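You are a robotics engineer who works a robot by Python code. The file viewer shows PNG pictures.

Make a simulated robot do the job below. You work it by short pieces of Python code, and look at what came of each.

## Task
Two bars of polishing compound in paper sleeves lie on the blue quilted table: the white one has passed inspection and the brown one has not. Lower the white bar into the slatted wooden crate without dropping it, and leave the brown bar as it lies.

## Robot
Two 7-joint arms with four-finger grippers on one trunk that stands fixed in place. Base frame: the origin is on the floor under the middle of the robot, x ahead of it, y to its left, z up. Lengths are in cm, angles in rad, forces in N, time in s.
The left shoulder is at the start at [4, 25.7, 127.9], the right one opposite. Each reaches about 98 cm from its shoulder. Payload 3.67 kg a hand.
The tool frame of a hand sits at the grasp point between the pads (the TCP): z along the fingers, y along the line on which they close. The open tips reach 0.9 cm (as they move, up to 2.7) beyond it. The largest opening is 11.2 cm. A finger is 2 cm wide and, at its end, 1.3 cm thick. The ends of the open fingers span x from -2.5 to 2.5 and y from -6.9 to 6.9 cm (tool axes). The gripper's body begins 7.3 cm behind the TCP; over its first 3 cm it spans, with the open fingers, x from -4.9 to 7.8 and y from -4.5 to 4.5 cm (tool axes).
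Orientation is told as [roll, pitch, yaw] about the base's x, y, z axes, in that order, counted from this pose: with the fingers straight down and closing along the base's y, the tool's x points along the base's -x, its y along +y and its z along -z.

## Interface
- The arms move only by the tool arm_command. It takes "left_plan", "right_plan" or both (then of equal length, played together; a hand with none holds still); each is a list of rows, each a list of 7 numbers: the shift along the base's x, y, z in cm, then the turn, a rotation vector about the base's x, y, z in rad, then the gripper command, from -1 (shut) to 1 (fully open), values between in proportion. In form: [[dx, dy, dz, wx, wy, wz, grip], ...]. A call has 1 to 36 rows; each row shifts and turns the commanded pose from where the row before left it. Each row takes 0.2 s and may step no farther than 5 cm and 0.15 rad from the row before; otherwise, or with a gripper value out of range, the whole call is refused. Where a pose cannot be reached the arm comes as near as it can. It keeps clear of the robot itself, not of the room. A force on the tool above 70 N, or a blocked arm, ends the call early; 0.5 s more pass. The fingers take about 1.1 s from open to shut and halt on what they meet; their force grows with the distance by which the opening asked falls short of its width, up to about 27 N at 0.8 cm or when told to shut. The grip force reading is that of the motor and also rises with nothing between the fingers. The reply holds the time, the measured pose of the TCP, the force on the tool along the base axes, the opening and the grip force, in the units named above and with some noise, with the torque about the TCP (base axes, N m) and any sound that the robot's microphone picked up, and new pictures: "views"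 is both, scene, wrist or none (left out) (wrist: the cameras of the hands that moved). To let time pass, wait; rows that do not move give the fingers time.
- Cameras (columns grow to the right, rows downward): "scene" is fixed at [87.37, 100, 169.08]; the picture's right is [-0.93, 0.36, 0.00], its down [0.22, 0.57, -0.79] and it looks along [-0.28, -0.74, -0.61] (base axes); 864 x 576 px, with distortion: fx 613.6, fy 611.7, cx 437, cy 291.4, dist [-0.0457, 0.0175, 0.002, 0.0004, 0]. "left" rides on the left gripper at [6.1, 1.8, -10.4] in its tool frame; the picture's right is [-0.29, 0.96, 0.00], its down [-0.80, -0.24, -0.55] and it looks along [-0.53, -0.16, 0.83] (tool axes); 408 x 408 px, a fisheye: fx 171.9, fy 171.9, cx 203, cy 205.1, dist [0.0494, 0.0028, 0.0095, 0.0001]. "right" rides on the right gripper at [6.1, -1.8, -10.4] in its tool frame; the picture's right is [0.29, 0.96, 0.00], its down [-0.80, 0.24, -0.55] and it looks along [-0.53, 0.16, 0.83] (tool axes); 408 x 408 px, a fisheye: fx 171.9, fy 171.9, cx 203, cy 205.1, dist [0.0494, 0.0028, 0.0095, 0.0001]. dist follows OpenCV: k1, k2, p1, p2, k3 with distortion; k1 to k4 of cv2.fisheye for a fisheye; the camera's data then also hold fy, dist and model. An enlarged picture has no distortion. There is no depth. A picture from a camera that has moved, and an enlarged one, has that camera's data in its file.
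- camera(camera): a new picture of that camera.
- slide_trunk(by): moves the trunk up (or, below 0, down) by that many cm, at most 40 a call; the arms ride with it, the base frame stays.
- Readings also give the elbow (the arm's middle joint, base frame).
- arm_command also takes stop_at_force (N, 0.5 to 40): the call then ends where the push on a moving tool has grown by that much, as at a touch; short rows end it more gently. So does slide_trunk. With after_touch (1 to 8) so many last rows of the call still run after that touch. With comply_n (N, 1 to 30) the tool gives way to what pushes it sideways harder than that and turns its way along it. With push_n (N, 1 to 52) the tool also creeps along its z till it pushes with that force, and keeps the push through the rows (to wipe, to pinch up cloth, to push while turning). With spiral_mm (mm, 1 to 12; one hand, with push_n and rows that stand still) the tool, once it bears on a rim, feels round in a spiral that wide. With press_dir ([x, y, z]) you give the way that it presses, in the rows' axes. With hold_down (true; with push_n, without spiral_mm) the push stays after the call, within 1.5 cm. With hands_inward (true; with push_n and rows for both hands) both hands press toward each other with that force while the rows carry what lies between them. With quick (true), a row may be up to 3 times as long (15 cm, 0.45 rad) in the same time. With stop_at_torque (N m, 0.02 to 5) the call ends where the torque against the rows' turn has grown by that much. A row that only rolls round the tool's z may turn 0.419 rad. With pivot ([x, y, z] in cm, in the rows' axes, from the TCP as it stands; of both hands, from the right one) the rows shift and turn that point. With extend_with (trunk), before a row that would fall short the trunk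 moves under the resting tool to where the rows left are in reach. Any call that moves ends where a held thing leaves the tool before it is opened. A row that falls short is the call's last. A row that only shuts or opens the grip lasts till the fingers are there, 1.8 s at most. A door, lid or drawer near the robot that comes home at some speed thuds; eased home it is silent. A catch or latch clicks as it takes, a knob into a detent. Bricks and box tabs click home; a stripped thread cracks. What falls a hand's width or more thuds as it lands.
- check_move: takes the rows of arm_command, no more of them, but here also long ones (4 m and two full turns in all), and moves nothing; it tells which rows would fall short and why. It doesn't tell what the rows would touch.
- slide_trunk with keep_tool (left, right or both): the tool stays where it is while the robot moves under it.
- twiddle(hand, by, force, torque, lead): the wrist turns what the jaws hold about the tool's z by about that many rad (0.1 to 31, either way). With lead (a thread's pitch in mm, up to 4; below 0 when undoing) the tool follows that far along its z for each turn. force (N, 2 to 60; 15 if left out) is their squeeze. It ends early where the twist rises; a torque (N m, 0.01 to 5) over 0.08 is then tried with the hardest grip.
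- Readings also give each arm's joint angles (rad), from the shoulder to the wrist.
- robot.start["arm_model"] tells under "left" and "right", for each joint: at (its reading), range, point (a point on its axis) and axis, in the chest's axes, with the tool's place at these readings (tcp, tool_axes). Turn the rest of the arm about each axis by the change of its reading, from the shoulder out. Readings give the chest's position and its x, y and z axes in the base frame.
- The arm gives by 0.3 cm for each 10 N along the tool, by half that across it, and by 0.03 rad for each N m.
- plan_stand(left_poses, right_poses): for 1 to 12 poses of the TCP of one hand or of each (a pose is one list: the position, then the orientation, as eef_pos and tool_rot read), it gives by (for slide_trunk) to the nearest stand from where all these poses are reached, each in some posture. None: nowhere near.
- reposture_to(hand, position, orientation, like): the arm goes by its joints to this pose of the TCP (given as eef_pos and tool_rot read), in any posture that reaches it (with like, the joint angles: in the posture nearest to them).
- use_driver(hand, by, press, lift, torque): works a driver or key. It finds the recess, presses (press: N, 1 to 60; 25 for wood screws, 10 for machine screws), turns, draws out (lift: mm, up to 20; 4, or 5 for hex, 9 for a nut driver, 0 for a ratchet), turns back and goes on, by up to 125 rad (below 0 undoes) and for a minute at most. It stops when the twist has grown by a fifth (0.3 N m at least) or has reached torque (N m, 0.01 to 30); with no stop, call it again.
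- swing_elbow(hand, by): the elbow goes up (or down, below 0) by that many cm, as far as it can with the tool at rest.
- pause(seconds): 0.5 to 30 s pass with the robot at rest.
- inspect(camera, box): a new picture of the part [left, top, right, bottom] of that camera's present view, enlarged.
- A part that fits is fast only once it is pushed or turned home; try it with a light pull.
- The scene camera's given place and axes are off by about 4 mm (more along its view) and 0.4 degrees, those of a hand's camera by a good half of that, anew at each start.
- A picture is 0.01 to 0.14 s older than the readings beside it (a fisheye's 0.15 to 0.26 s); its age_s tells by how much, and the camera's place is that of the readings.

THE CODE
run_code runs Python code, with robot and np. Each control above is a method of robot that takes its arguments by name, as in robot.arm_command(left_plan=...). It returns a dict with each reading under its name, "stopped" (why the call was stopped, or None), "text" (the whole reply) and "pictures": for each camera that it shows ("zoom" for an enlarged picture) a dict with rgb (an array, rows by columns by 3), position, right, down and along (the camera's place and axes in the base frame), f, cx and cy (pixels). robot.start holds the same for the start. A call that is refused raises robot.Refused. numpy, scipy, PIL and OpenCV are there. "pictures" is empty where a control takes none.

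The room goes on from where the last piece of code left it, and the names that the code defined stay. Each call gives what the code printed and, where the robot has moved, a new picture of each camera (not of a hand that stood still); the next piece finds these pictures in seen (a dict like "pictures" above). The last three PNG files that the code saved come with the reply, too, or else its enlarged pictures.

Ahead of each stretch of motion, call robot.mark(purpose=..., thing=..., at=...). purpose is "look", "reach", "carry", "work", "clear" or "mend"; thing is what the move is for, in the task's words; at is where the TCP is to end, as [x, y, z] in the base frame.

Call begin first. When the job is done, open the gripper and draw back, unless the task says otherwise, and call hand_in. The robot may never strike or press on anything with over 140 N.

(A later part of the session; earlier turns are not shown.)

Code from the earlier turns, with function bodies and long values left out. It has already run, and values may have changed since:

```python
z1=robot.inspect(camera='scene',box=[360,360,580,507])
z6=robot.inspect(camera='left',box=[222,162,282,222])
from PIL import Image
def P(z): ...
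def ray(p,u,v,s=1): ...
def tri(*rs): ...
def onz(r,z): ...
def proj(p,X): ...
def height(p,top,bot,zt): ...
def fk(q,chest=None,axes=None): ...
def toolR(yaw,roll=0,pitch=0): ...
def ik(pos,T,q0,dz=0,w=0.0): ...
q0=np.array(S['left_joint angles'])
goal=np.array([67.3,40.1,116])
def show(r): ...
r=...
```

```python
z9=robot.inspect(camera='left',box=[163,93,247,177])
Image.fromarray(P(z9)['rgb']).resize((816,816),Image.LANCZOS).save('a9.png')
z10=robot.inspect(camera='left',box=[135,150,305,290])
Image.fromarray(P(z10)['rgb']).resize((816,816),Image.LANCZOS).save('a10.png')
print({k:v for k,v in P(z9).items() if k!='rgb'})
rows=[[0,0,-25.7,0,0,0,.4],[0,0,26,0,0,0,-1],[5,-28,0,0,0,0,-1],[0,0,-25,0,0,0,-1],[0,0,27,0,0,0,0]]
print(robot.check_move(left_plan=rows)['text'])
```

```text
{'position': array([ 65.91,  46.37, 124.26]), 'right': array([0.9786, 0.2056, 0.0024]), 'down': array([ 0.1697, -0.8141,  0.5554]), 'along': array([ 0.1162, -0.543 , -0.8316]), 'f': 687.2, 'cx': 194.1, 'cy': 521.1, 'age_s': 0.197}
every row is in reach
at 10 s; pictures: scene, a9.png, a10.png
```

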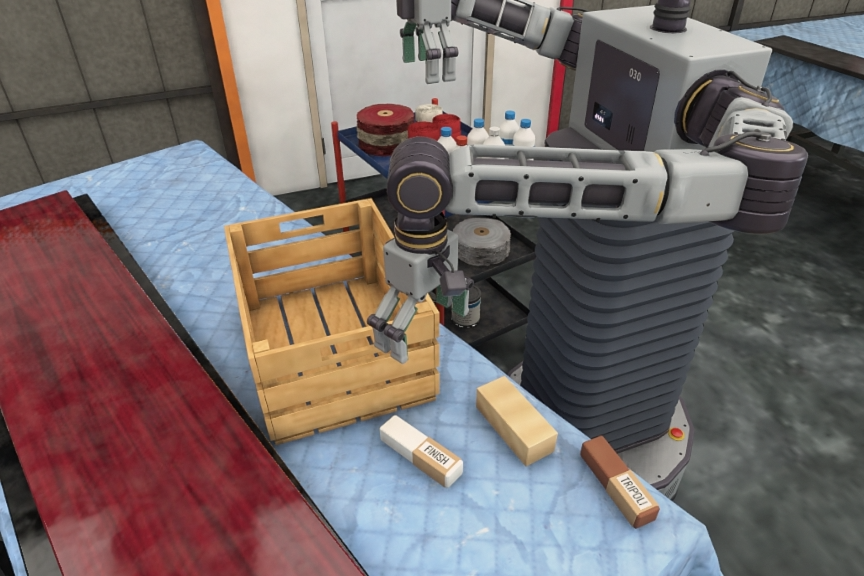

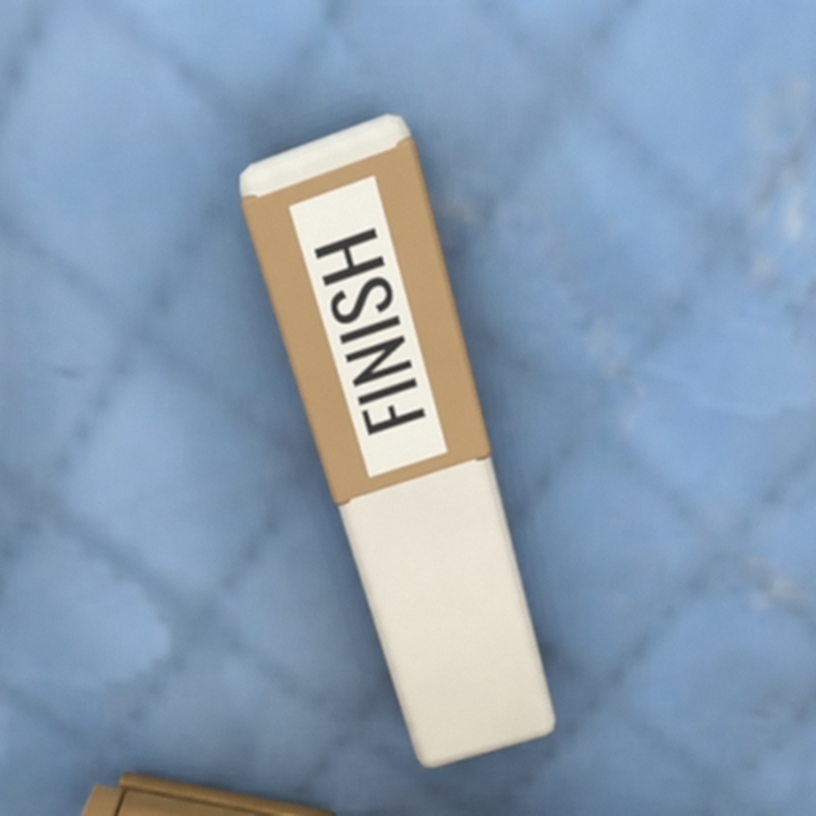

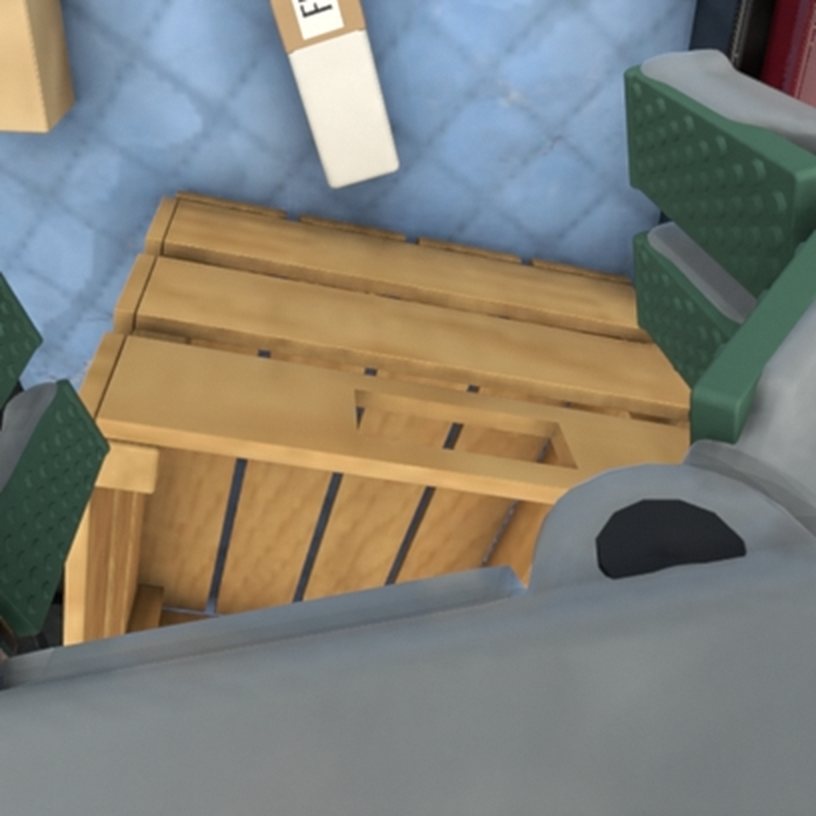

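```python
for n,a,b,c in [('Fb',(231,347),(388,449),(447,452)),('Ft',(263,316),(347,405),(369,477)),('Ht',(373,392),(527,267),(289,207)),('Hb',(341,425),(567,313),(374,176))]:
    ra,rb,rc=ray(P(z1),*a),ray(P(z6),*b,2),ray(P(z9),*c,2)
    print(n,'hand-hand',tri(rb,rc),'scene-hand',tri(ra,rc),'all',tri(ra,rb,rc))
for zt in (88.6,89.0):
    C=np.array([onz(ray(P(z9),*uv,2),zt) for uv in [(238,172),(401,112),(557,730),(421,771)]]); print(C,C.mean(0))
    d=(C[0]+C[1]-C[2]-C[3])/2; print(np.linalg.norm(d),np.arctan2(d[1],d[0])-np.pi)
print('crate wall',onz(ray(P(z10),104,421,2),106.1),onz(ray(P(z10),560,488,2),106.1), tri(ray(P(z10),177,193,2),ray(P(z1),299,156)))
print('floor gaps',[onz(ray(P(z10),*uv,2),86.3) for uv in [(241,462),(212,608),(336,475),(300,598),(429,490),(391,582)]])
```

```text
Fb hand-hand (array([68.71, 40.26, 88.41]), [0.07, 0.07]) scene-hand (array([68.3 , 40.45, 88.33]), [0.53, 0.53]) all (array([68.38, 40.44, 88.52]), [0.65, 0.23, 0.42])
Ft hand-hand (array([66.96, 39.32, 88.41]), [0.09, 0.09]) scene-hand (array([66.54, 39.5 , 88.39]), [0.53, 0.53]) all (array([66.62, 39.5 , 88.57]), [0.63, 0.2, 0.44])
Ht hand-hand (array([64.08, 44.55, 88.45]), [0.12, 0.12]) scene-hand (array([63.63, 44.62, 88.1 ]), [0.52, 0.52]) all (array([63.78, 44.7 , 88.52]), [0.63, 0.2, 0.44])
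Hb hand-hand (array([65.83, 45.5 , 88.38]), [0.1, 0.1]) scene-hand (array([65.41, 45.59, 88.07]), [0.5, 0.5]) all (array([65.53, 45.65, 88.43]), [0.62, 0.21, 0.42])
[[62.94 44.87 88.6 ]
 [66.21 46.67 88.6 ]
 [73.26 33.99 88.6 ]
 [69.91 32.08 88.6 ]] [68.08   39.4025 88.6   ]
14.536860905986549 -1.067606531992542
[[62.97 44.89 89.  ]
 [66.2  46.67 89.  ]
 [73.18 34.12 89.  ]
 [69.87 32.24 89.  ]] [68.055 39.48  89.   ]
14.384839241367976 -1.0673439912545475
crate wall [ 62.24  29.35 106.1 ] [ 78.74  29.47 106.1 ] (array([60.94, 28.91, 85.1 ]), [0.59, 0.59])
floor gaps [array([68.38,  8.79, 86.3 ]), array([68.52, -9.33, 86.3 ]), array([75.6 ,  8.91, 86.3 ]), array([75.86, -6.36, 86.3 ]), array([82.95,  8.8 , 86.3 ]), array([83.06, -2.61, 86.3 ])]
at 10 s; pictures: none, as the robot has not moved
```

```python
def ease(n):
    t=np.linspace(0,1,n+1); return t*t*(3-2*t)
def line(d,n,g0,g1,w=(0,0,0)):
    s=ease(n); ds=np.diff(s); rows=[]
    for i in range(n):
        g=g0+(g1-g0)*min(1,(i+1)/(0.7*n))
        rows.append([float(x) for x in np.r_[np.array(d)*ds[i],np.array(w)*ds[i],g]])
    return rows
cur=np.array(r['left_eef_pos'])
tgt=np.array([67.75,39.85,88.4])
robot.mark(purpose='reach',thing='white bar',at=tgt.tolist())
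r=robot.arm_command(left_plan=line(tgt-cur,13,1,0.3,w=(-0.002,0.004,0.002)),views='both')
show(r)
z11=robot.inspect(camera='scene',box=[340,370,520,490])
z12=robot.inspect(camera='left',box=[110,60,330,280])
```

```text
stopped None
time_s 13.3
left_eef_pos [68.43, 39.87, 89.31]
left_tool_rot [0.02, -0.009, -1.068]
left_contact_force [6.3, -0.7, 13.6]
left_ft_torque [0.12, -0.43, 0.04]
left_finger_gap 7.77
left_finger_force 6.0
left_joint angles [1.484, 0.792, -1.874, 1.121, -1.475, 1.19, 2.398]
left_elbow [30.69, 48.33, 125.21]
chest position [0.61, 0.16, 128.6]
right_eef_pos [50.68, -2.93, 134.47]
at 14 s; pictures: scene, left, 049_zoom.png, 050_zoom.png
```

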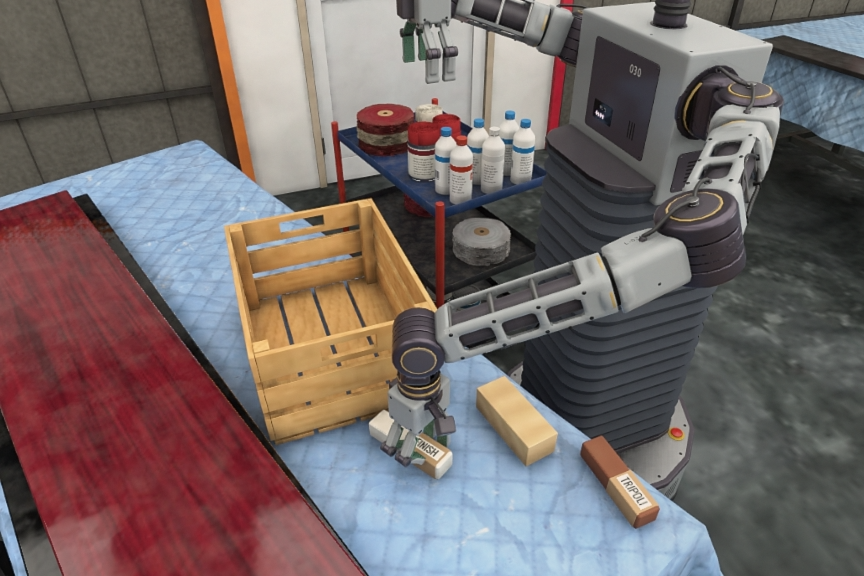

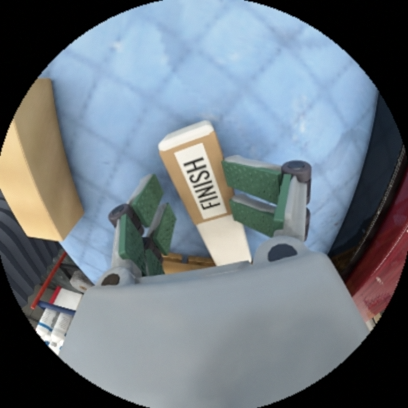

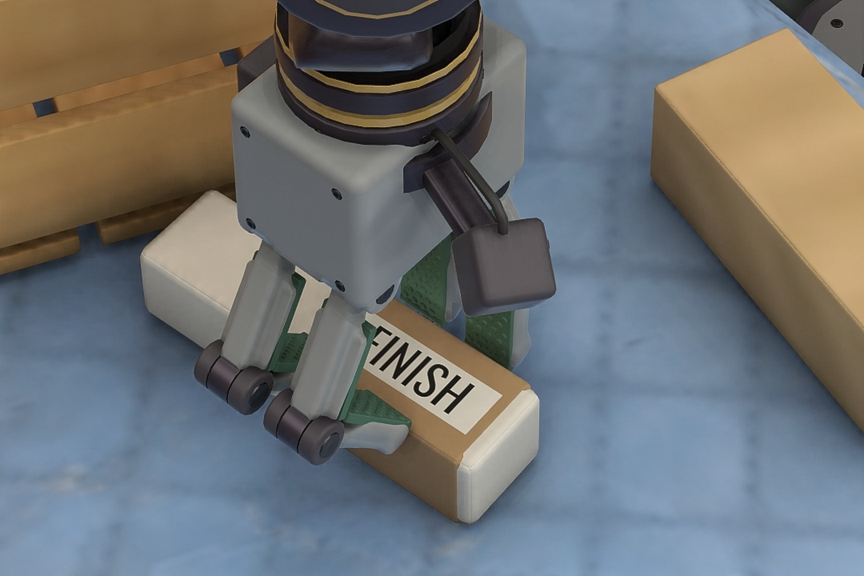

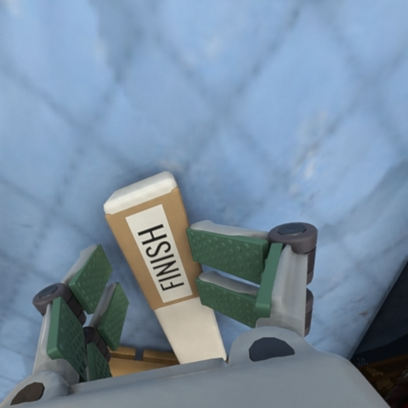

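```python
print(r['text'])
for n,uv in [('far t',(215,190)),('far b',(141,254)),('near t',(540,396)),('near b',(466,466))]:
    print(n,onz(ray(P(z11),*uv),88.6))
print('H label',onz(ray(P(z11),502,395),88.6),onz(ray(P(z11),465,434),88.6))
print('H label tri',tri(ray(P(z11),502,395),ray(P(z12),126,217)),tri(ray(P(z11),465,434),ray(P(z12),162,205)))
print('tip',tri(ray(P(z11),411,424),ray(P(z12),187,231)))
print('hand cam',[onz(ray(P(z12),*uv),88.4) for uv in [(126,217),(162,205),(162,303),(193,295)]])
z13=robot.inspect(camera='scene',box=[375,415,465,485])
z14=robot.inspect(camera='left',box=[190,130,320,260])
Image.fromarray(P(z14)['rgb']).resize((816,816),Image.LANCZOS).save('a14.png')
Image.fromarray(P(z13)['rgb']).save('a13.png')
```

```text
time_s: 13.3
left_eef_pos: [68.43, 39.87, 89.31]
left_tool_rot: [0.02, -0.009, -1.068]
left_contact_force: [6.3, -0.7, 13.6]
left_ft_torque: [0.12, -0.43, 0.04]
left_finger_gap: 7.77
left_finger_force: 6.0
left_joint angles: [1.484, 0.792, -1.874, 1.121, -1.475, 1.19, 2.398]
left_elbow: [30.69, 48.33, 125.21]
right_eef_pos: [50.68, -2.93, 134.47]
right_tool_rot: [-0.001, 0.0, -0.002]
right_contact_force: [-0.2, -0.5, -0.2]
right_ft_torque: [-0.02, -0.02, -0.01]
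right_finger_gap: 11.22
right_finger_force: 0.1
right_joint angles: [1.88, 0.394, -1.267, 1.539, -1.276, 1.988, -1.89]
right_elbow: [35.68, -36.25, 139.91]
left joints allow a turn about the tool's z of: [5.236, -0.524]
trunk travel left (down, up): [-40.0, 11.4]
chest position: [0.61, 0.16, 128.6]
chest axes: [[1.0, -0.0007, -0.0047], [0.0007, 1.0, -0.0008], [0.0047, 0.0008, 1.0]]
far t [70.6 31.1 88.6]
far b [73.89 32.97 88.6 ]
near t [63.08 43.62 88.6 ]
near b [66.39 45.34 88.6 ]
H label [64.25 43.13 88.6 ] [65.97 44.15 88.6 ]
H label tri (array([65.04, 43.14, 89.1 ]), [0.72, 0.72]) (array([66.63, 44.08, 89.15]), [0.67, 0.67])
tip (array([68.08, 43.42, 89.74]), [0.55, 0.55])
hand cam [array([65.62, 42.59, 88.4 ]), array([67.21, 43.51, 88.4 ]), array([68.44, 37.74, 88.4 ]), array([70.16, 38.73, 88.4 ])]
at 14 s; pictures: a14.png, a13.png
```

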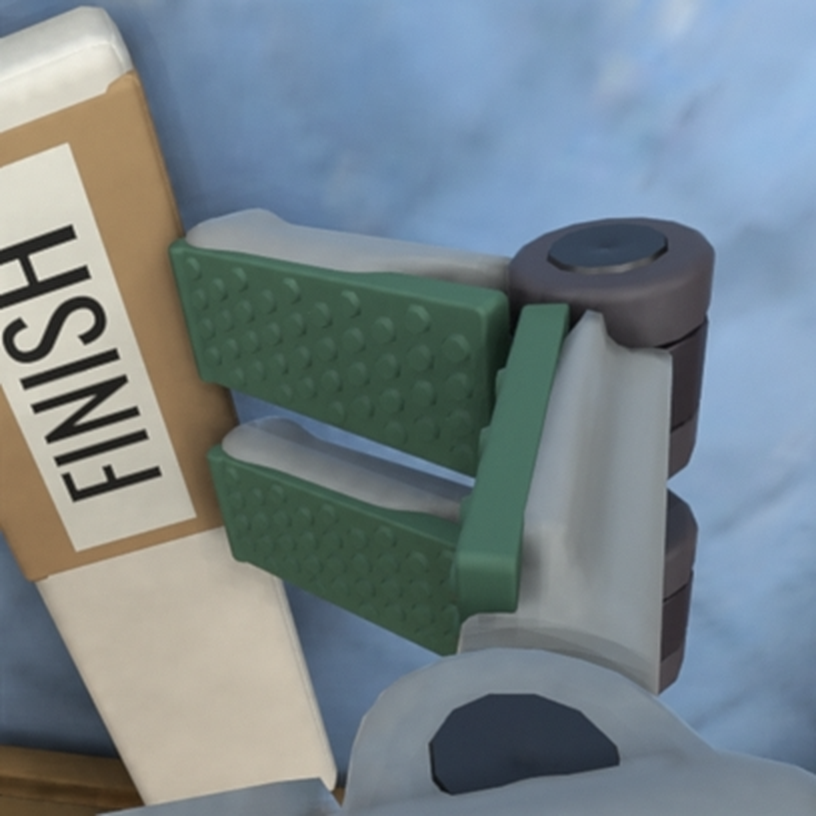

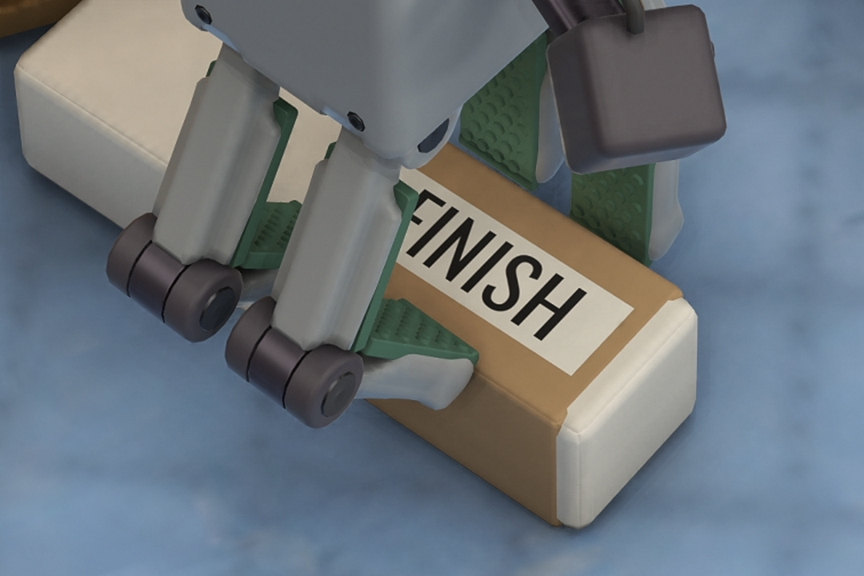

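```python
robot.mark(purpose='mend',thing='white bar',at=[68.6,39.2,92.7])
rows=line([0.3,-0.3,4.2],7,0.3,0.3)
for i,g in enumerate([0.3,0.3,0.4,0.55,0.7,0.7,0.7]): rows[i][6]=g
r=robot.arm_command(left_plan=rows,views='both')
show(r)
z15=robot.inspect(camera='scene',box=[340,370,520,490])
z16=robot.inspect(camera='left',box=[120,90,300,270])
Image.fromarray(P(z16)['rgb']).resize((816,816),Image.LANCZOS).save('a16.png')
Image.fromarray(P(z15)['rgb']).save('a15.png')
```

```text
stopped None
time_s 15.3
left_eef_pos [68.08, 39.59, 92.51]
left_tool_rot [-0.004, 0.001, -1.07]
left_contact_force [0.8, 0.1, -0.3]
left_ft_torque [-0.05, -0.03, 0.04]
left_finger_gap 9.5
left_finger_force 0.1
left_joint angles [1.531, 0.812, -1.861, 1.159, -1.468, 1.269, 2.407]
left_elbow [30.72, 49.02, 126.71]
chest position [0.72, 0.24, 128.61]
right_eef_pos [50.67, -2.69, 134.51]
at 15 s; pictures: scene, left, a16.png, a15.png
```

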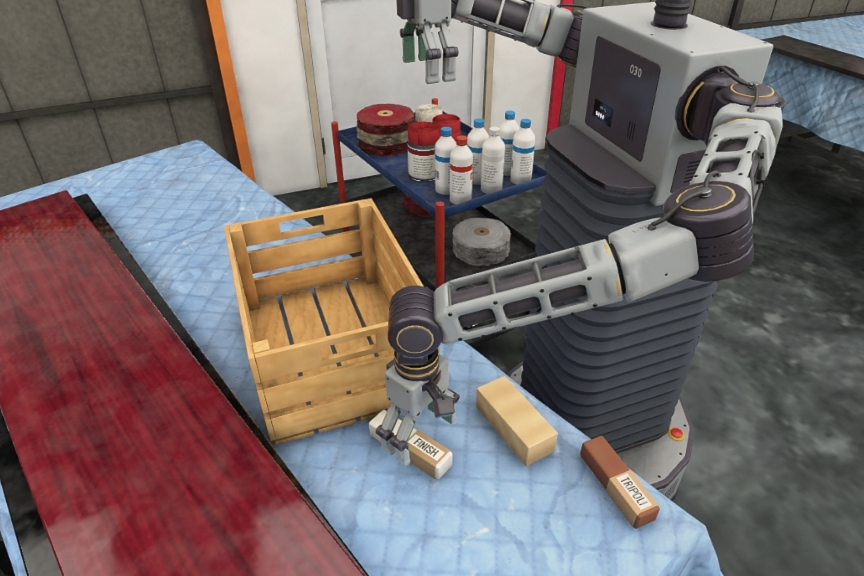

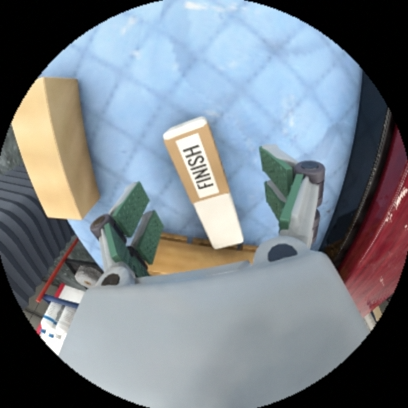

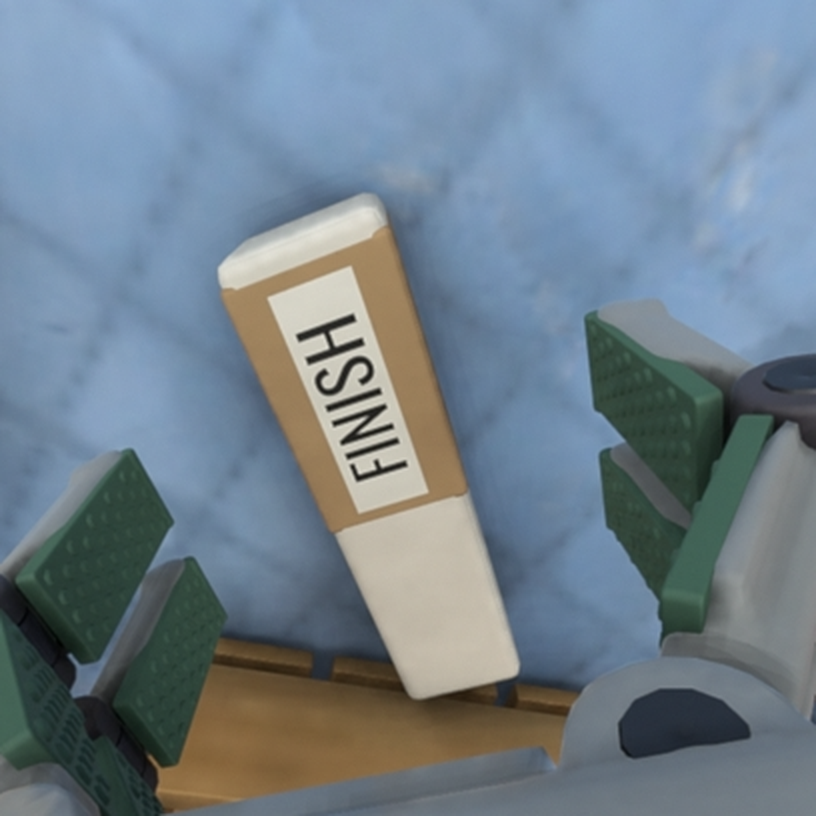

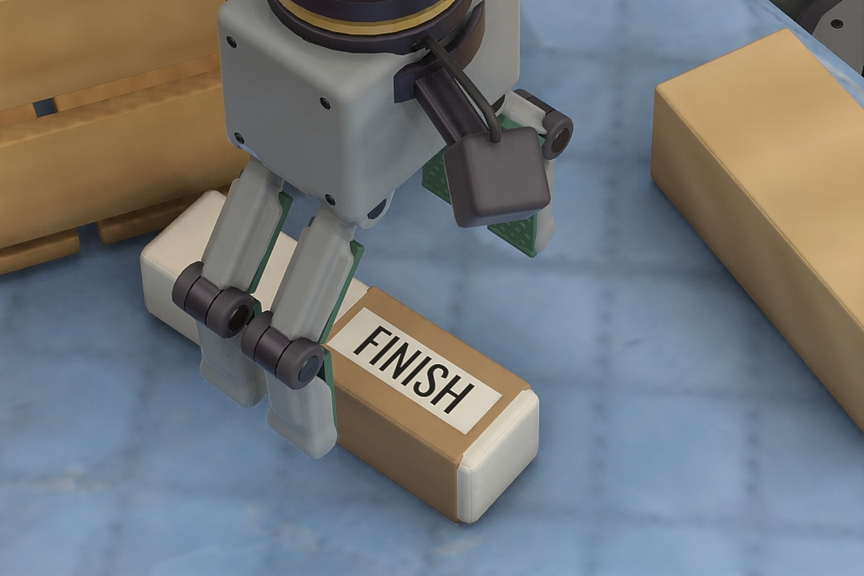

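```python
lab={'Fb':((329,343),(428,492)),'Ft':((364,309),(358,513)),'Ht':((502,395),(267,297)),'Hb':((465,434),(353,265))}
for n,(a,c) in lab.items():
    print(n,tri(ray(P(z15),*a),ray(P(z16),*c,2)),onz(ray(P(z16),*c,2),88.4),onz(ray(P(z15),*a),88.6))
for zt in (88.0,88.4,88.8):
    L=np.array([onz(ray(P(z16),*c,2),zt) for a,c in lab.values()])
    print(zt,'label len',np.linalg.norm(L[0]-L[3]).round(2),np.linalg.norm(L[1]-L[2]).round(2),'w',np.linalg.norm(L[0]-L[1]).round(2),np.linalg.norm(L[2]-L[3]).round(2))
    C=np.array([onz(ray(P(z16),*uv,2),zt) for uv in [(216,272),(384,206),(521,676),(413,702)]]); print(C.mean(0))
    d=(L[2]+L[3]-L[0]-L[1])/2; print(np.arctan2(d[1],d[0])-np.pi)
L=np.array([onz(ray(P(z9),*c,2),88.4) for c in [(447,452),(369,477),(289,207),(374,176)]]);print('before',np.linalg.norm(L[0]-L[3]),np.linalg.norm(L[1]-L[2]),np.linalg.norm(L[0]-L[1]))
# fingertip corners
t1=tri(ray(P(z15),338,441),ray(P(z16),585,316,2)); t2=tri(ray(P(z15),533,257),ray(P(z16),131,449,2))
T=toolR(-1.07); c=np.array(r['left_eef_pos'])
print(t1,T@(t1[0]-c),t2,T@(t2[0]-c))
print('crate',tri(ray(P(z15),101,243),ray(P(z16),333,658,2)))
```

```text
Fb (array([69.41, 39.55, 89.98]), [0.44, 0.44]) [69.98 38.25 88.4 ] [68.97 39.01 88.6 ]
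Ft (array([67.91, 38.84, 90.29]), [0.45, 0.45]) [68.29 37.22 88.4 ] [67.37 38.07 88.6 ]
Ht (array([64.59, 42.36, 87.79]), [0.6, 0.6]) [65.22 42.3  88.4 ] [64.25 43.13 88.6 ]
Hb (array([66.42, 43.61, 88.29]), [0.61, 0.61]) [66.96 43.34 88.4 ] [65.97 44.15 88.6 ]
88.0 label len 6.08 6.1 w 2.04 2.09
[69.51   37.1775 88.    ]
-1.030376826524313
88.4 label len 5.92 5.94 w 1.98 2.03
[69.4375 37.4125 88.4   ]
-1.0312448818618352
88.8 label len 5.76 5.77 w 1.93 1.98
[69.365 37.645 88.8  ]
-1.0306742685143502
before 5.953024441407912 5.939436000160283 1.9912307751739857
(array([70.83, 44.24, 91.17]), [0.52, 0.52]) [2.75864072 4.64487905 1.34      ] (array([61.34, 37.32, 87.52]), [0.6, 0.6]) [ 1.24479216 -7.0022134   4.99      ]
crate (array([71.36, 12.86, 67.64]), [1.16, 1.16])
at 15 s; pictures: none, as the robot has not moved
```

```python
cur=np.array(r['left_eef_pos']); tgt=np.array([68.85,38.3,88.45])
robot.mark(purpose='mend',thing='white bar',at=tgt.tolist())
n=9; d=tgt-cur
sz=np.diff(ease(n)); sxy=np.r_[np.diff(ease(6)),np.zeros(3)]
rows=[[float(v) for v in (d[0]*sxy[i],d[1]*sxy[i],d[2]*sz[i],0,0,0.039*sxy[i],0.7 if i<6 else 0.7-0.1*(i-5))] for i in range(n)]
r=robot.arm_command(left_plan=rows,stop_at_force=6,views='both')
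show(r)
z17=robot.inspect(camera='scene',box=[340,370,520,490])
```

```text
stopped None
time_s 17.7
left_eef_pos [68.93, 38.38, 88.6]
left_tool_rot [-0.007, -0.003, -1.031]
left_contact_force [0.2, 0.0, 0.5]
left_ft_torque [0.01, 0.0, -0.05]
left_finger_gap 7.87
left_finger_force 0.1
left_joint angles [1.461, 0.737, -1.857, 1.061, -1.461, 1.215, 2.428]
left_elbow [31.99, 47.06, 124.72]
chest position [0.73, 0.23, 128.61]
right_eef_pos [50.67, -2.69, 134.51]
at 18 s; pictures: scene, left, 059_zoom.png
```

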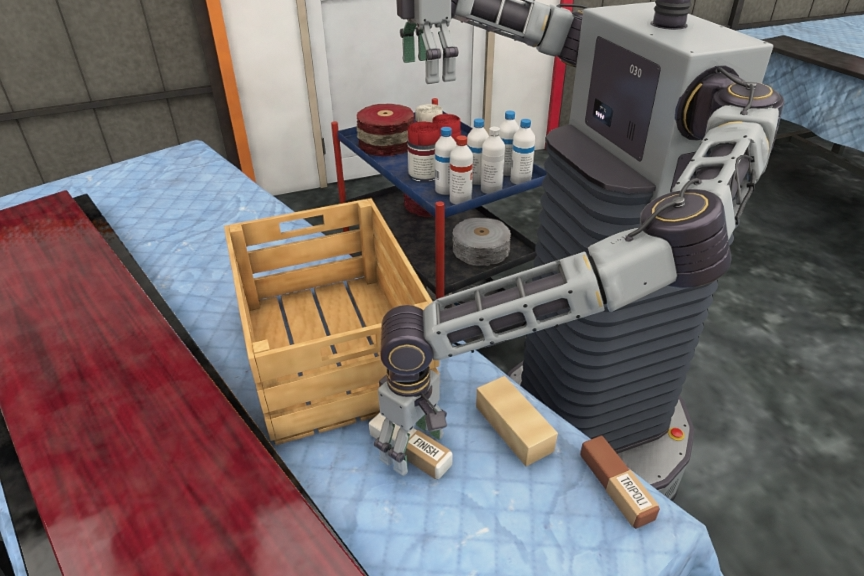

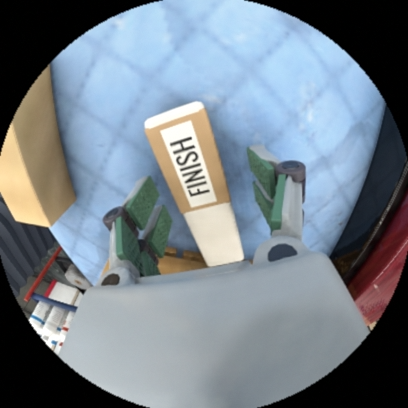

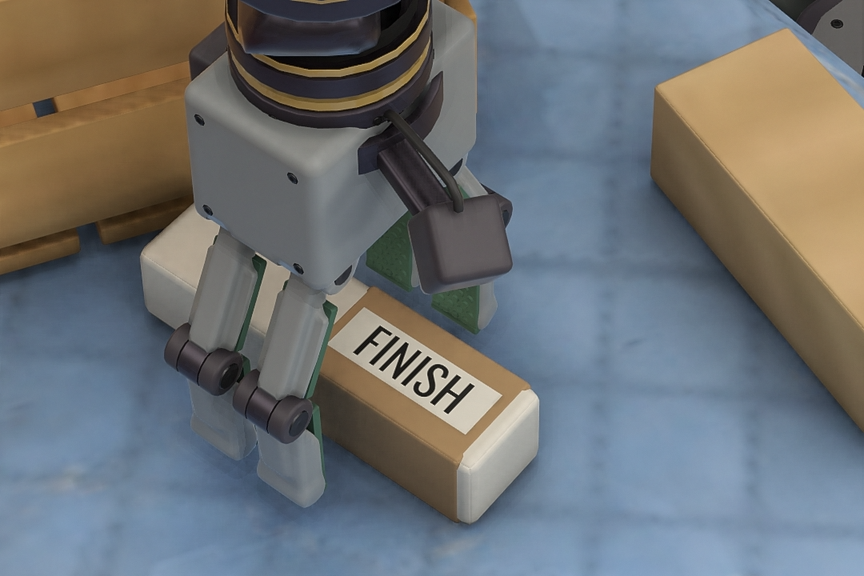

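```python
robot.mark(purpose='reach',thing='white bar',at=[68.9,38.35,88.4])
r=robot.arm_command(left_plan=[[0,0,-0.1,0,0,0,0.1],[0,0,-0.1,0,0,0,-0.2],[0,0,0,0,0,0,-1]],views='both')
show(r)
z18=robot.inspect(camera='scene',box=[340,370,520,490])
```

```text
stopped None
time_s 19.0
left_eef_pos [69.04, 38.43, 88.31]
left_tool_rot [-0.009, -0.003, -1.031]
left_contact_force [0.1, 0.1, 0.1]
left_ft_torque [0.16, 0.29, 0.08]
left_finger_gap 4.01
left_finger_force 26.9
left_joint angles [1.456, 0.735, -1.855, 1.056, -1.459, 1.213, 2.424]
left_elbow [32.09, 46.93, 124.29]
chest position [0.73, 0.21, 128.61]
right_eef_pos [50.68, -2.69, 134.5]
at 19 s; pictures: scene, left, 062_zoom.png
```

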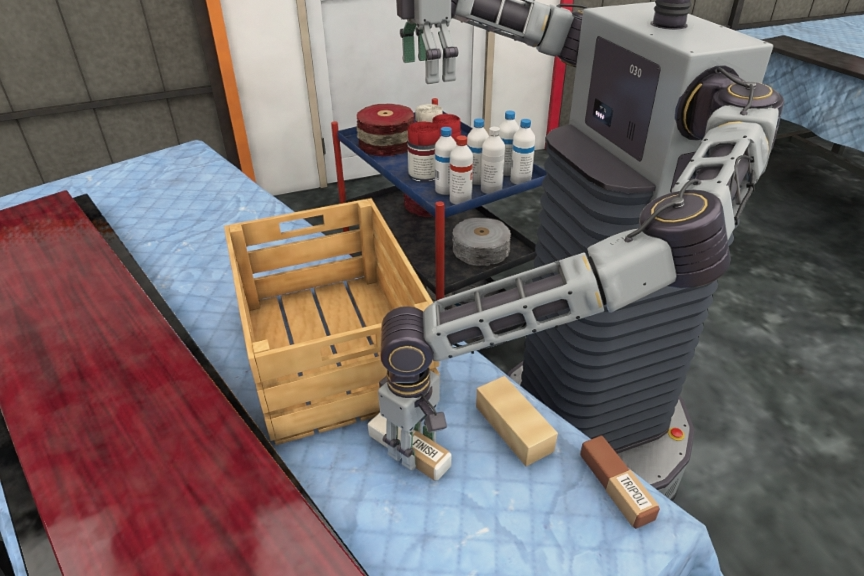

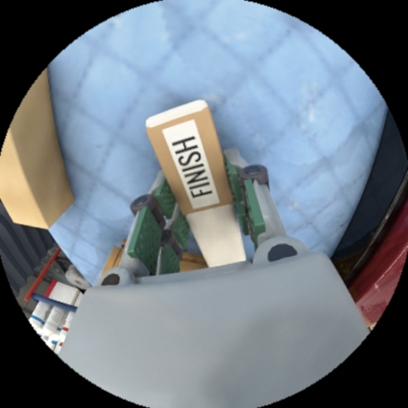

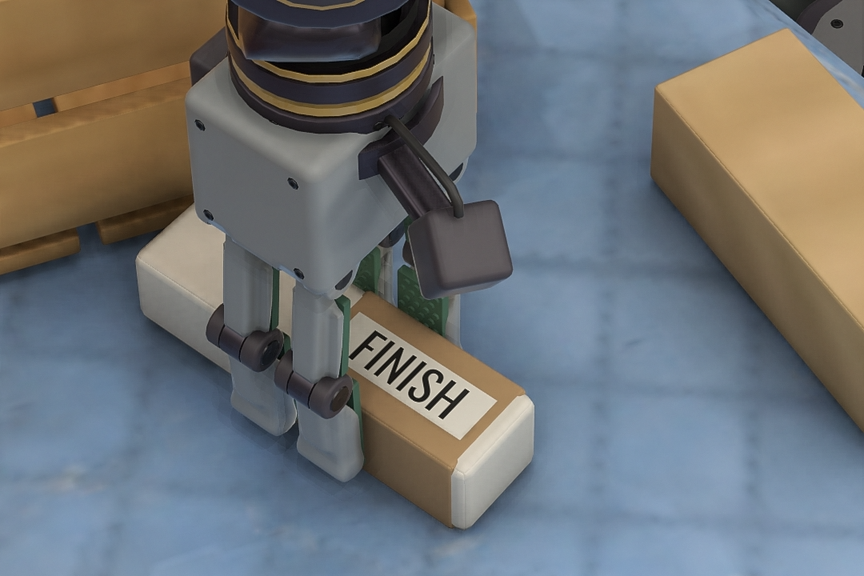

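```python
from scipy.interpolate import PchipInterpolator, CubicSpline
def path(W,n,grip,ramp=0.15):
    W=np.array(W,float); u=np.r_[0,np.cumsum(np.linalg.norm(np.diff(W,axis=0),axis=1))]
    c=PchipInterpolator(u,W)(np.linspace(0,u[-1],600)); L=np.r_[0,np.cumsum(np.linalg.norm(np.diff(c,axis=0),axis=1))]
    t=(np.arange(n)+.5)/n; v=np.minimum(1,np.minimum(t,1-t)/ramp); s=np.r_[0,np.cumsum(v)]/v.sum()*L[-1]
    Q=np.stack([np.interp(s,L,c[:,k]) for k in range(3)],1)
    return [[float(x) for x in d]+[0,0,0,grip] for d in np.diff(Q,axis=0)],Q
cur=r['left_eef_pos']
W=[cur,(68.7,39.8,91),(67.8,42.5,99),(67.8,42.5,107.5),(68.5,39.3,113.3),(70.5,28,114.8),(72.6,16.5,112.8),(73.3,12.3,106),(73.3,12,97.5)]
rows,Q=path(W,36,-1,ramp=0.12)
print(np.abs(np.array(rows)[:,:3]).max(0)); c=robot.check_move(left_plan=rows)['text']; print(c)
if 'every row' in c:
    robot.mark(purpose='carry',thing='white bar',at=[73.3,12,89.3])
    r=robot.arm_command(left_plan=rows,views='both')
    print(r['text'])
    z19=robot.inspect(camera='scene',box=[210,130,540,400])
```

```text
[0.38336782 2.09103484 2.12445323]
every row is in reach
time_s: 27.2
left_eef_pos: [73.34, 12.01, 97.44]
left_tool_rot: [-0.006, 0.0, -1.031]
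left_contact_force: [-0.4, 0.0, -4.5]
left_ft_torque: [0.01, 0.02, -0.01]
left_finger_gap: 4.01
left_finger_force: 26.7
left_joint angles: [1.546, 0.274, -1.789, 0.897, -1.445, 1.379, 2.724]
left_elbow: [38.83, 32.06, 127.24]
right_eef_pos: [50.77, -3.0, 134.4]
right_tool_rot: [-0.001, 0.0, 0.0]
right_contact_force: [-0.6, 0.0, 0.2]
right_ft_torque: [0.01, 0.03, 0.02]
right_finger_gap: 11.22
right_finger_force: 0.1
right_joint angles: [1.878, 0.396, -1.264, 1.546, -1.278, 1.988, -1.885]
right_elbow: [35.86, -36.23, 139.73]
left joints allow a turn about the tool's z of: [5.585, -0.349]
trunk travel left (down, up): [-40.7, 10.6]
chest position: [0.78, 0.0, 128.71]
chest axes: [[1.0, 0.0, -0.0062], [0.0, 1.0, -0.0003], [0.0062, 0.0003, 1.0]]
at 27 s; pictures: scene, left, 066_zoom.png
```

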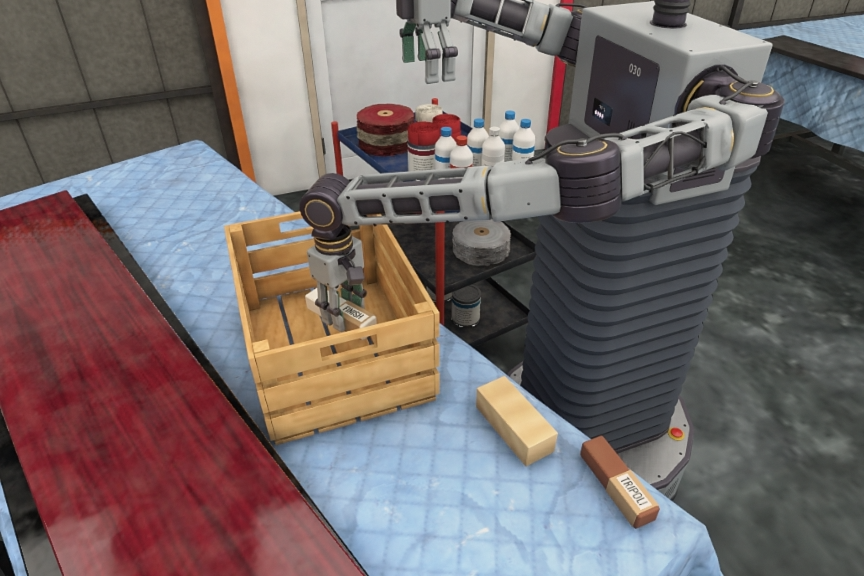

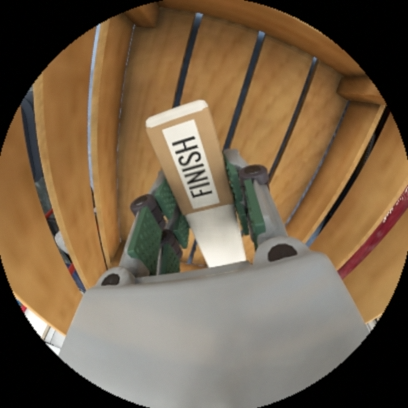

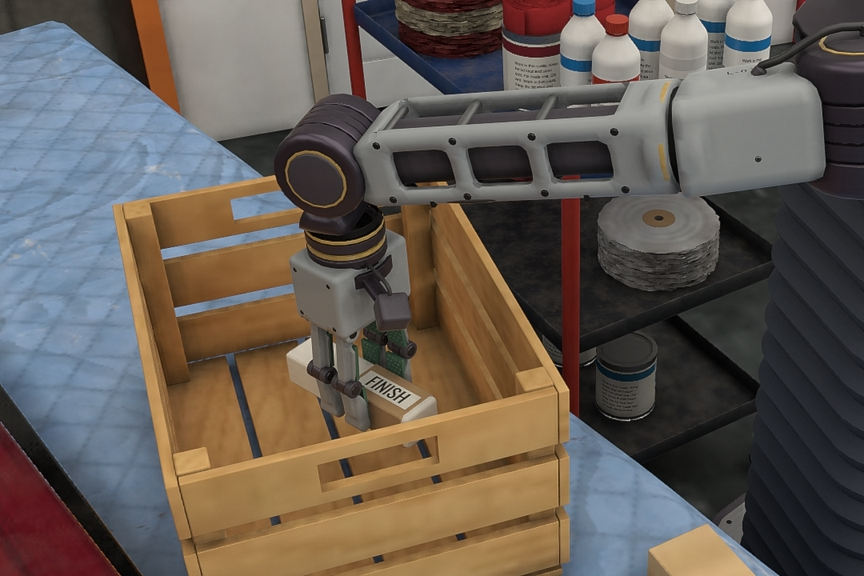

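```python
robot.mark(purpose='carry',thing='white bar',at=[73.3,12,89.3])
rows=[[0,0,-0.5,0,0,0,-1]]*14+[[0,0,-0.35,0,0,0,-1]]+[[0,0,-0.22,0,0,0,-1]]*9
r=robot.arm_command(left_plan=rows,stop_at_force=4,views='both')
print(r['text'])
z20=robot.inspect(camera='scene',box=[210,190,510,420])
```

```text
time_s: 31.8
left_eef_pos: [73.25, 11.98, 89.4]
left_tool_rot: [-0.008, 0.0, -1.031]
left_contact_force: [-0.2, 0.1, -3.6]
left_ft_torque: [0.05, 0.02, -0.01]
left_finger_gap: 4.01
left_finger_force: 26.9
left_joint angles: [1.429, 0.209, -1.808, 0.771, -1.471, 1.283, 2.674]
left_elbow: [38.42, 30.07, 123.27]
right_eef_pos: [50.78, -3.01, 134.38]
right_tool_rot: [-0.001, 0.0, 0.0]
right_contact_force: [0.1, 0.3, -0.8]
right_ft_torque: [-0.02, -0.02, 0.0]
right_finger_gap: 11.22
right_finger_force: 0.1
right_joint angles: [1.878, 0.394, -1.265, 1.545, -1.278, 1.988, -1.885]
right_elbow: [35.91, -36.14, 139.79]
left joints allow a turn about the tool's z of: [5.585, -0.349]
trunk travel left (down, up): [-40.9, 10.5]
chest position: [0.76, -0.01, 128.71]
chest axes: [[1.0, 0.0, -0.006], [0.0, 1.0, -0.0001], [0.006, 0.0001, 1.0]]
stopped in row 20 (left hand): the force on the tool changed by as much as was asked; the commanded pose now lies on the row's line, as far along as the tool got
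at 32 s; pictures: scene, left, 069_zoom.png
```

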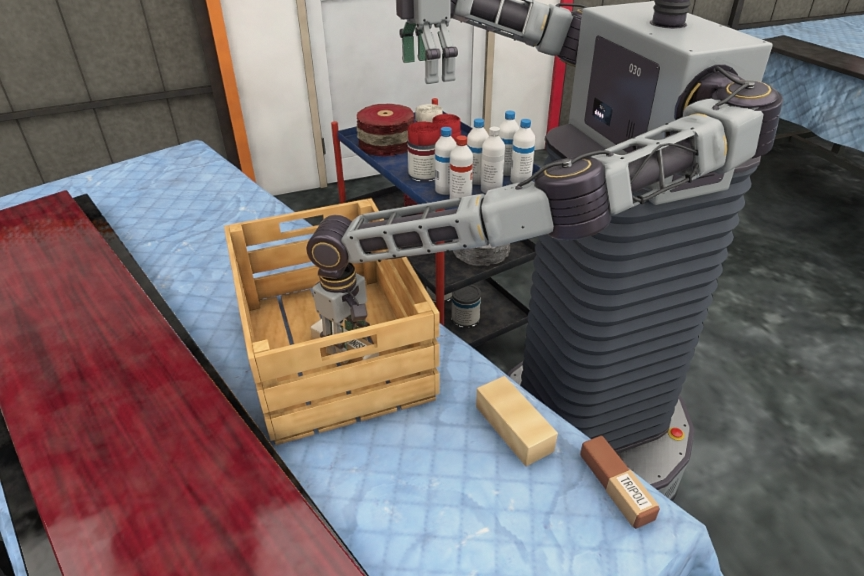

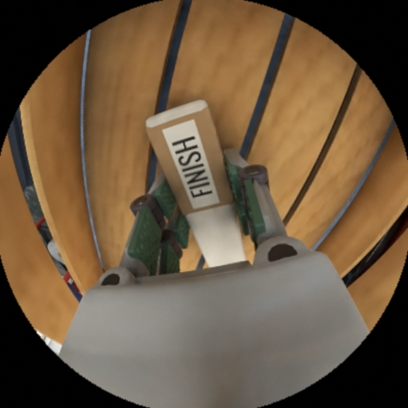

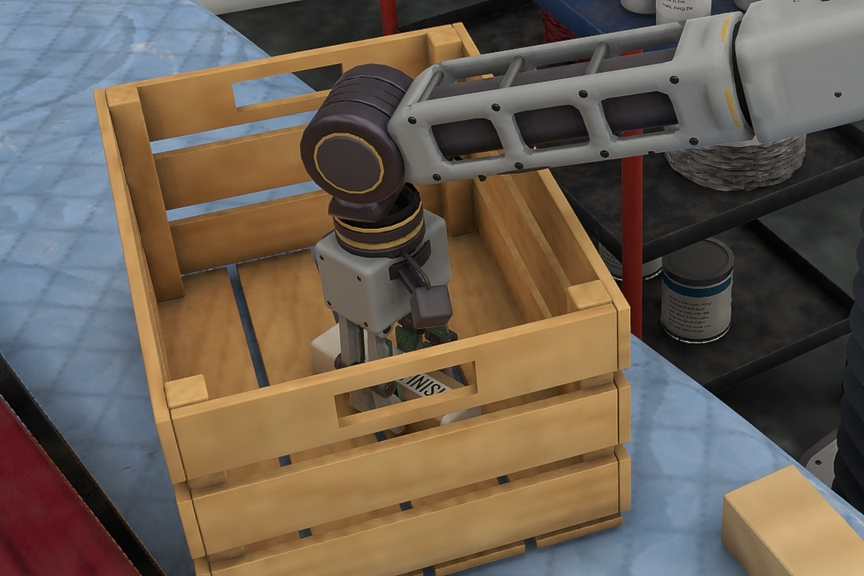

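```python
cur=np.array(r['left_eef_pos'])
end=[64,21,120]
rows=[[0,0,-0.08,0,0,0,-1],[0,0,0,0,0,0,0.5]]
up,Q=path([cur-[0,0,0.08],(73.2,12,96),(72.8,12.3,108),(70,15,116),end],21,0.5,ramp=0.28)
for i,row in enumerate(up): row[6]=float(min(1,0.5+0.1*max(0,i-5)))
rows+=up
c=robot.check_move(left_plan=rows)['text']; print(c)
if 'every row' in c:
    robot.mark(purpose='clear',thing='white bar',at=end)
    r=robot.arm_command(left_plan=rows,views='both')
    print(r['text'])
    z21=robot.inspect(camera='scene',box=[210,190,690,540])
    z22=robot.inspect(camera='left',box=[130,110,290,270])
    z23=robot.inspect(camera='right',box=[140,130,300,290])
```

```text
every row is in reach
time_s: 37.8
left_eef_pos: [63.96, 20.91, 120.2]
left_tool_rot: [-0.008, 0.001, -1.029]
left_contact_force: [-0.6, -0.5, 0.7]
left_ft_torque: [0.03, -0.01, 0.01]
left_finger_gap: 11.21
left_finger_force: 0.0
left_joint angles: [1.873, 0.686, -1.679, 1.429, -1.349, 1.686, 2.855]
left_elbow: [32.1, 45.22, 137.17]
right_eef_pos: [50.7, -2.82, 134.46]
right_tool_rot: [-0.001, 0.0, 0.0]
right_contact_force: [0.5, 0.4, -0.5]
right_ft_torque: [-0.01, -0.01, -0.01]
right_finger_gap: 11.22
right_finger_force: 0.0
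right_joint angles: [1.874, 0.396, -1.265, 1.546, -1.279, 1.984, -1.887]
right_elbow: [35.41, -36.36, 140.2]
left joints allow a turn about the tool's z of: [5.76, -0.175]
trunk travel left (down, up): [-40.9, 10.5]
chest position: [0.53, 0.18, 128.95]
chest axes: [[1.0, 0.0, -0.0054], [0.0, 1.0, -0.0007], [0.0054, 0.0007, 1.0]]
at 38 s; pictures: scene, left, 073_zoom.png, 074_zoom.png, 075_zoom.png
```

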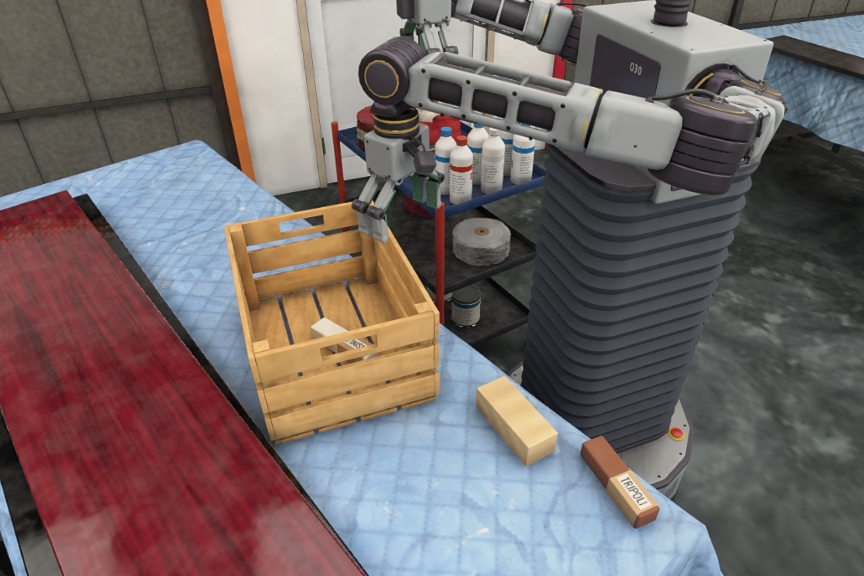

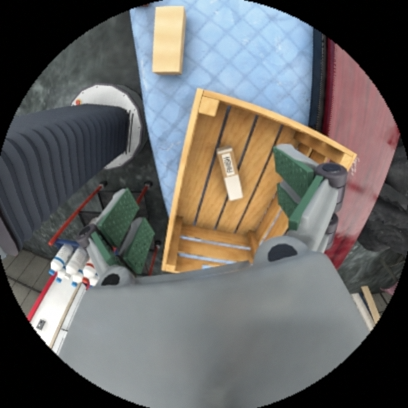

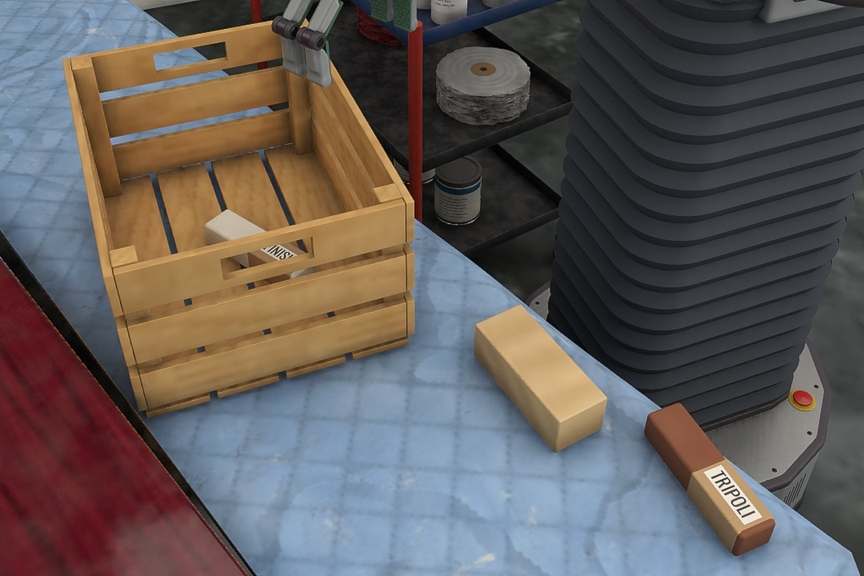

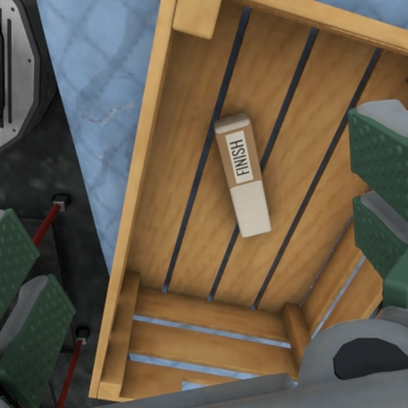

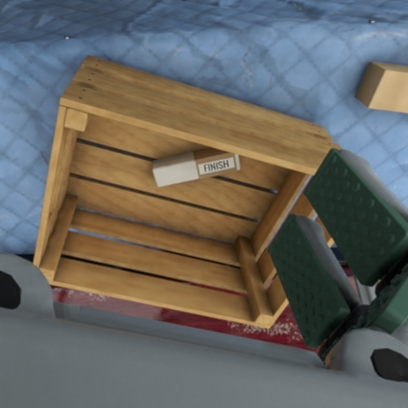

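Request:
hand_in()

```text
Handed in.
```

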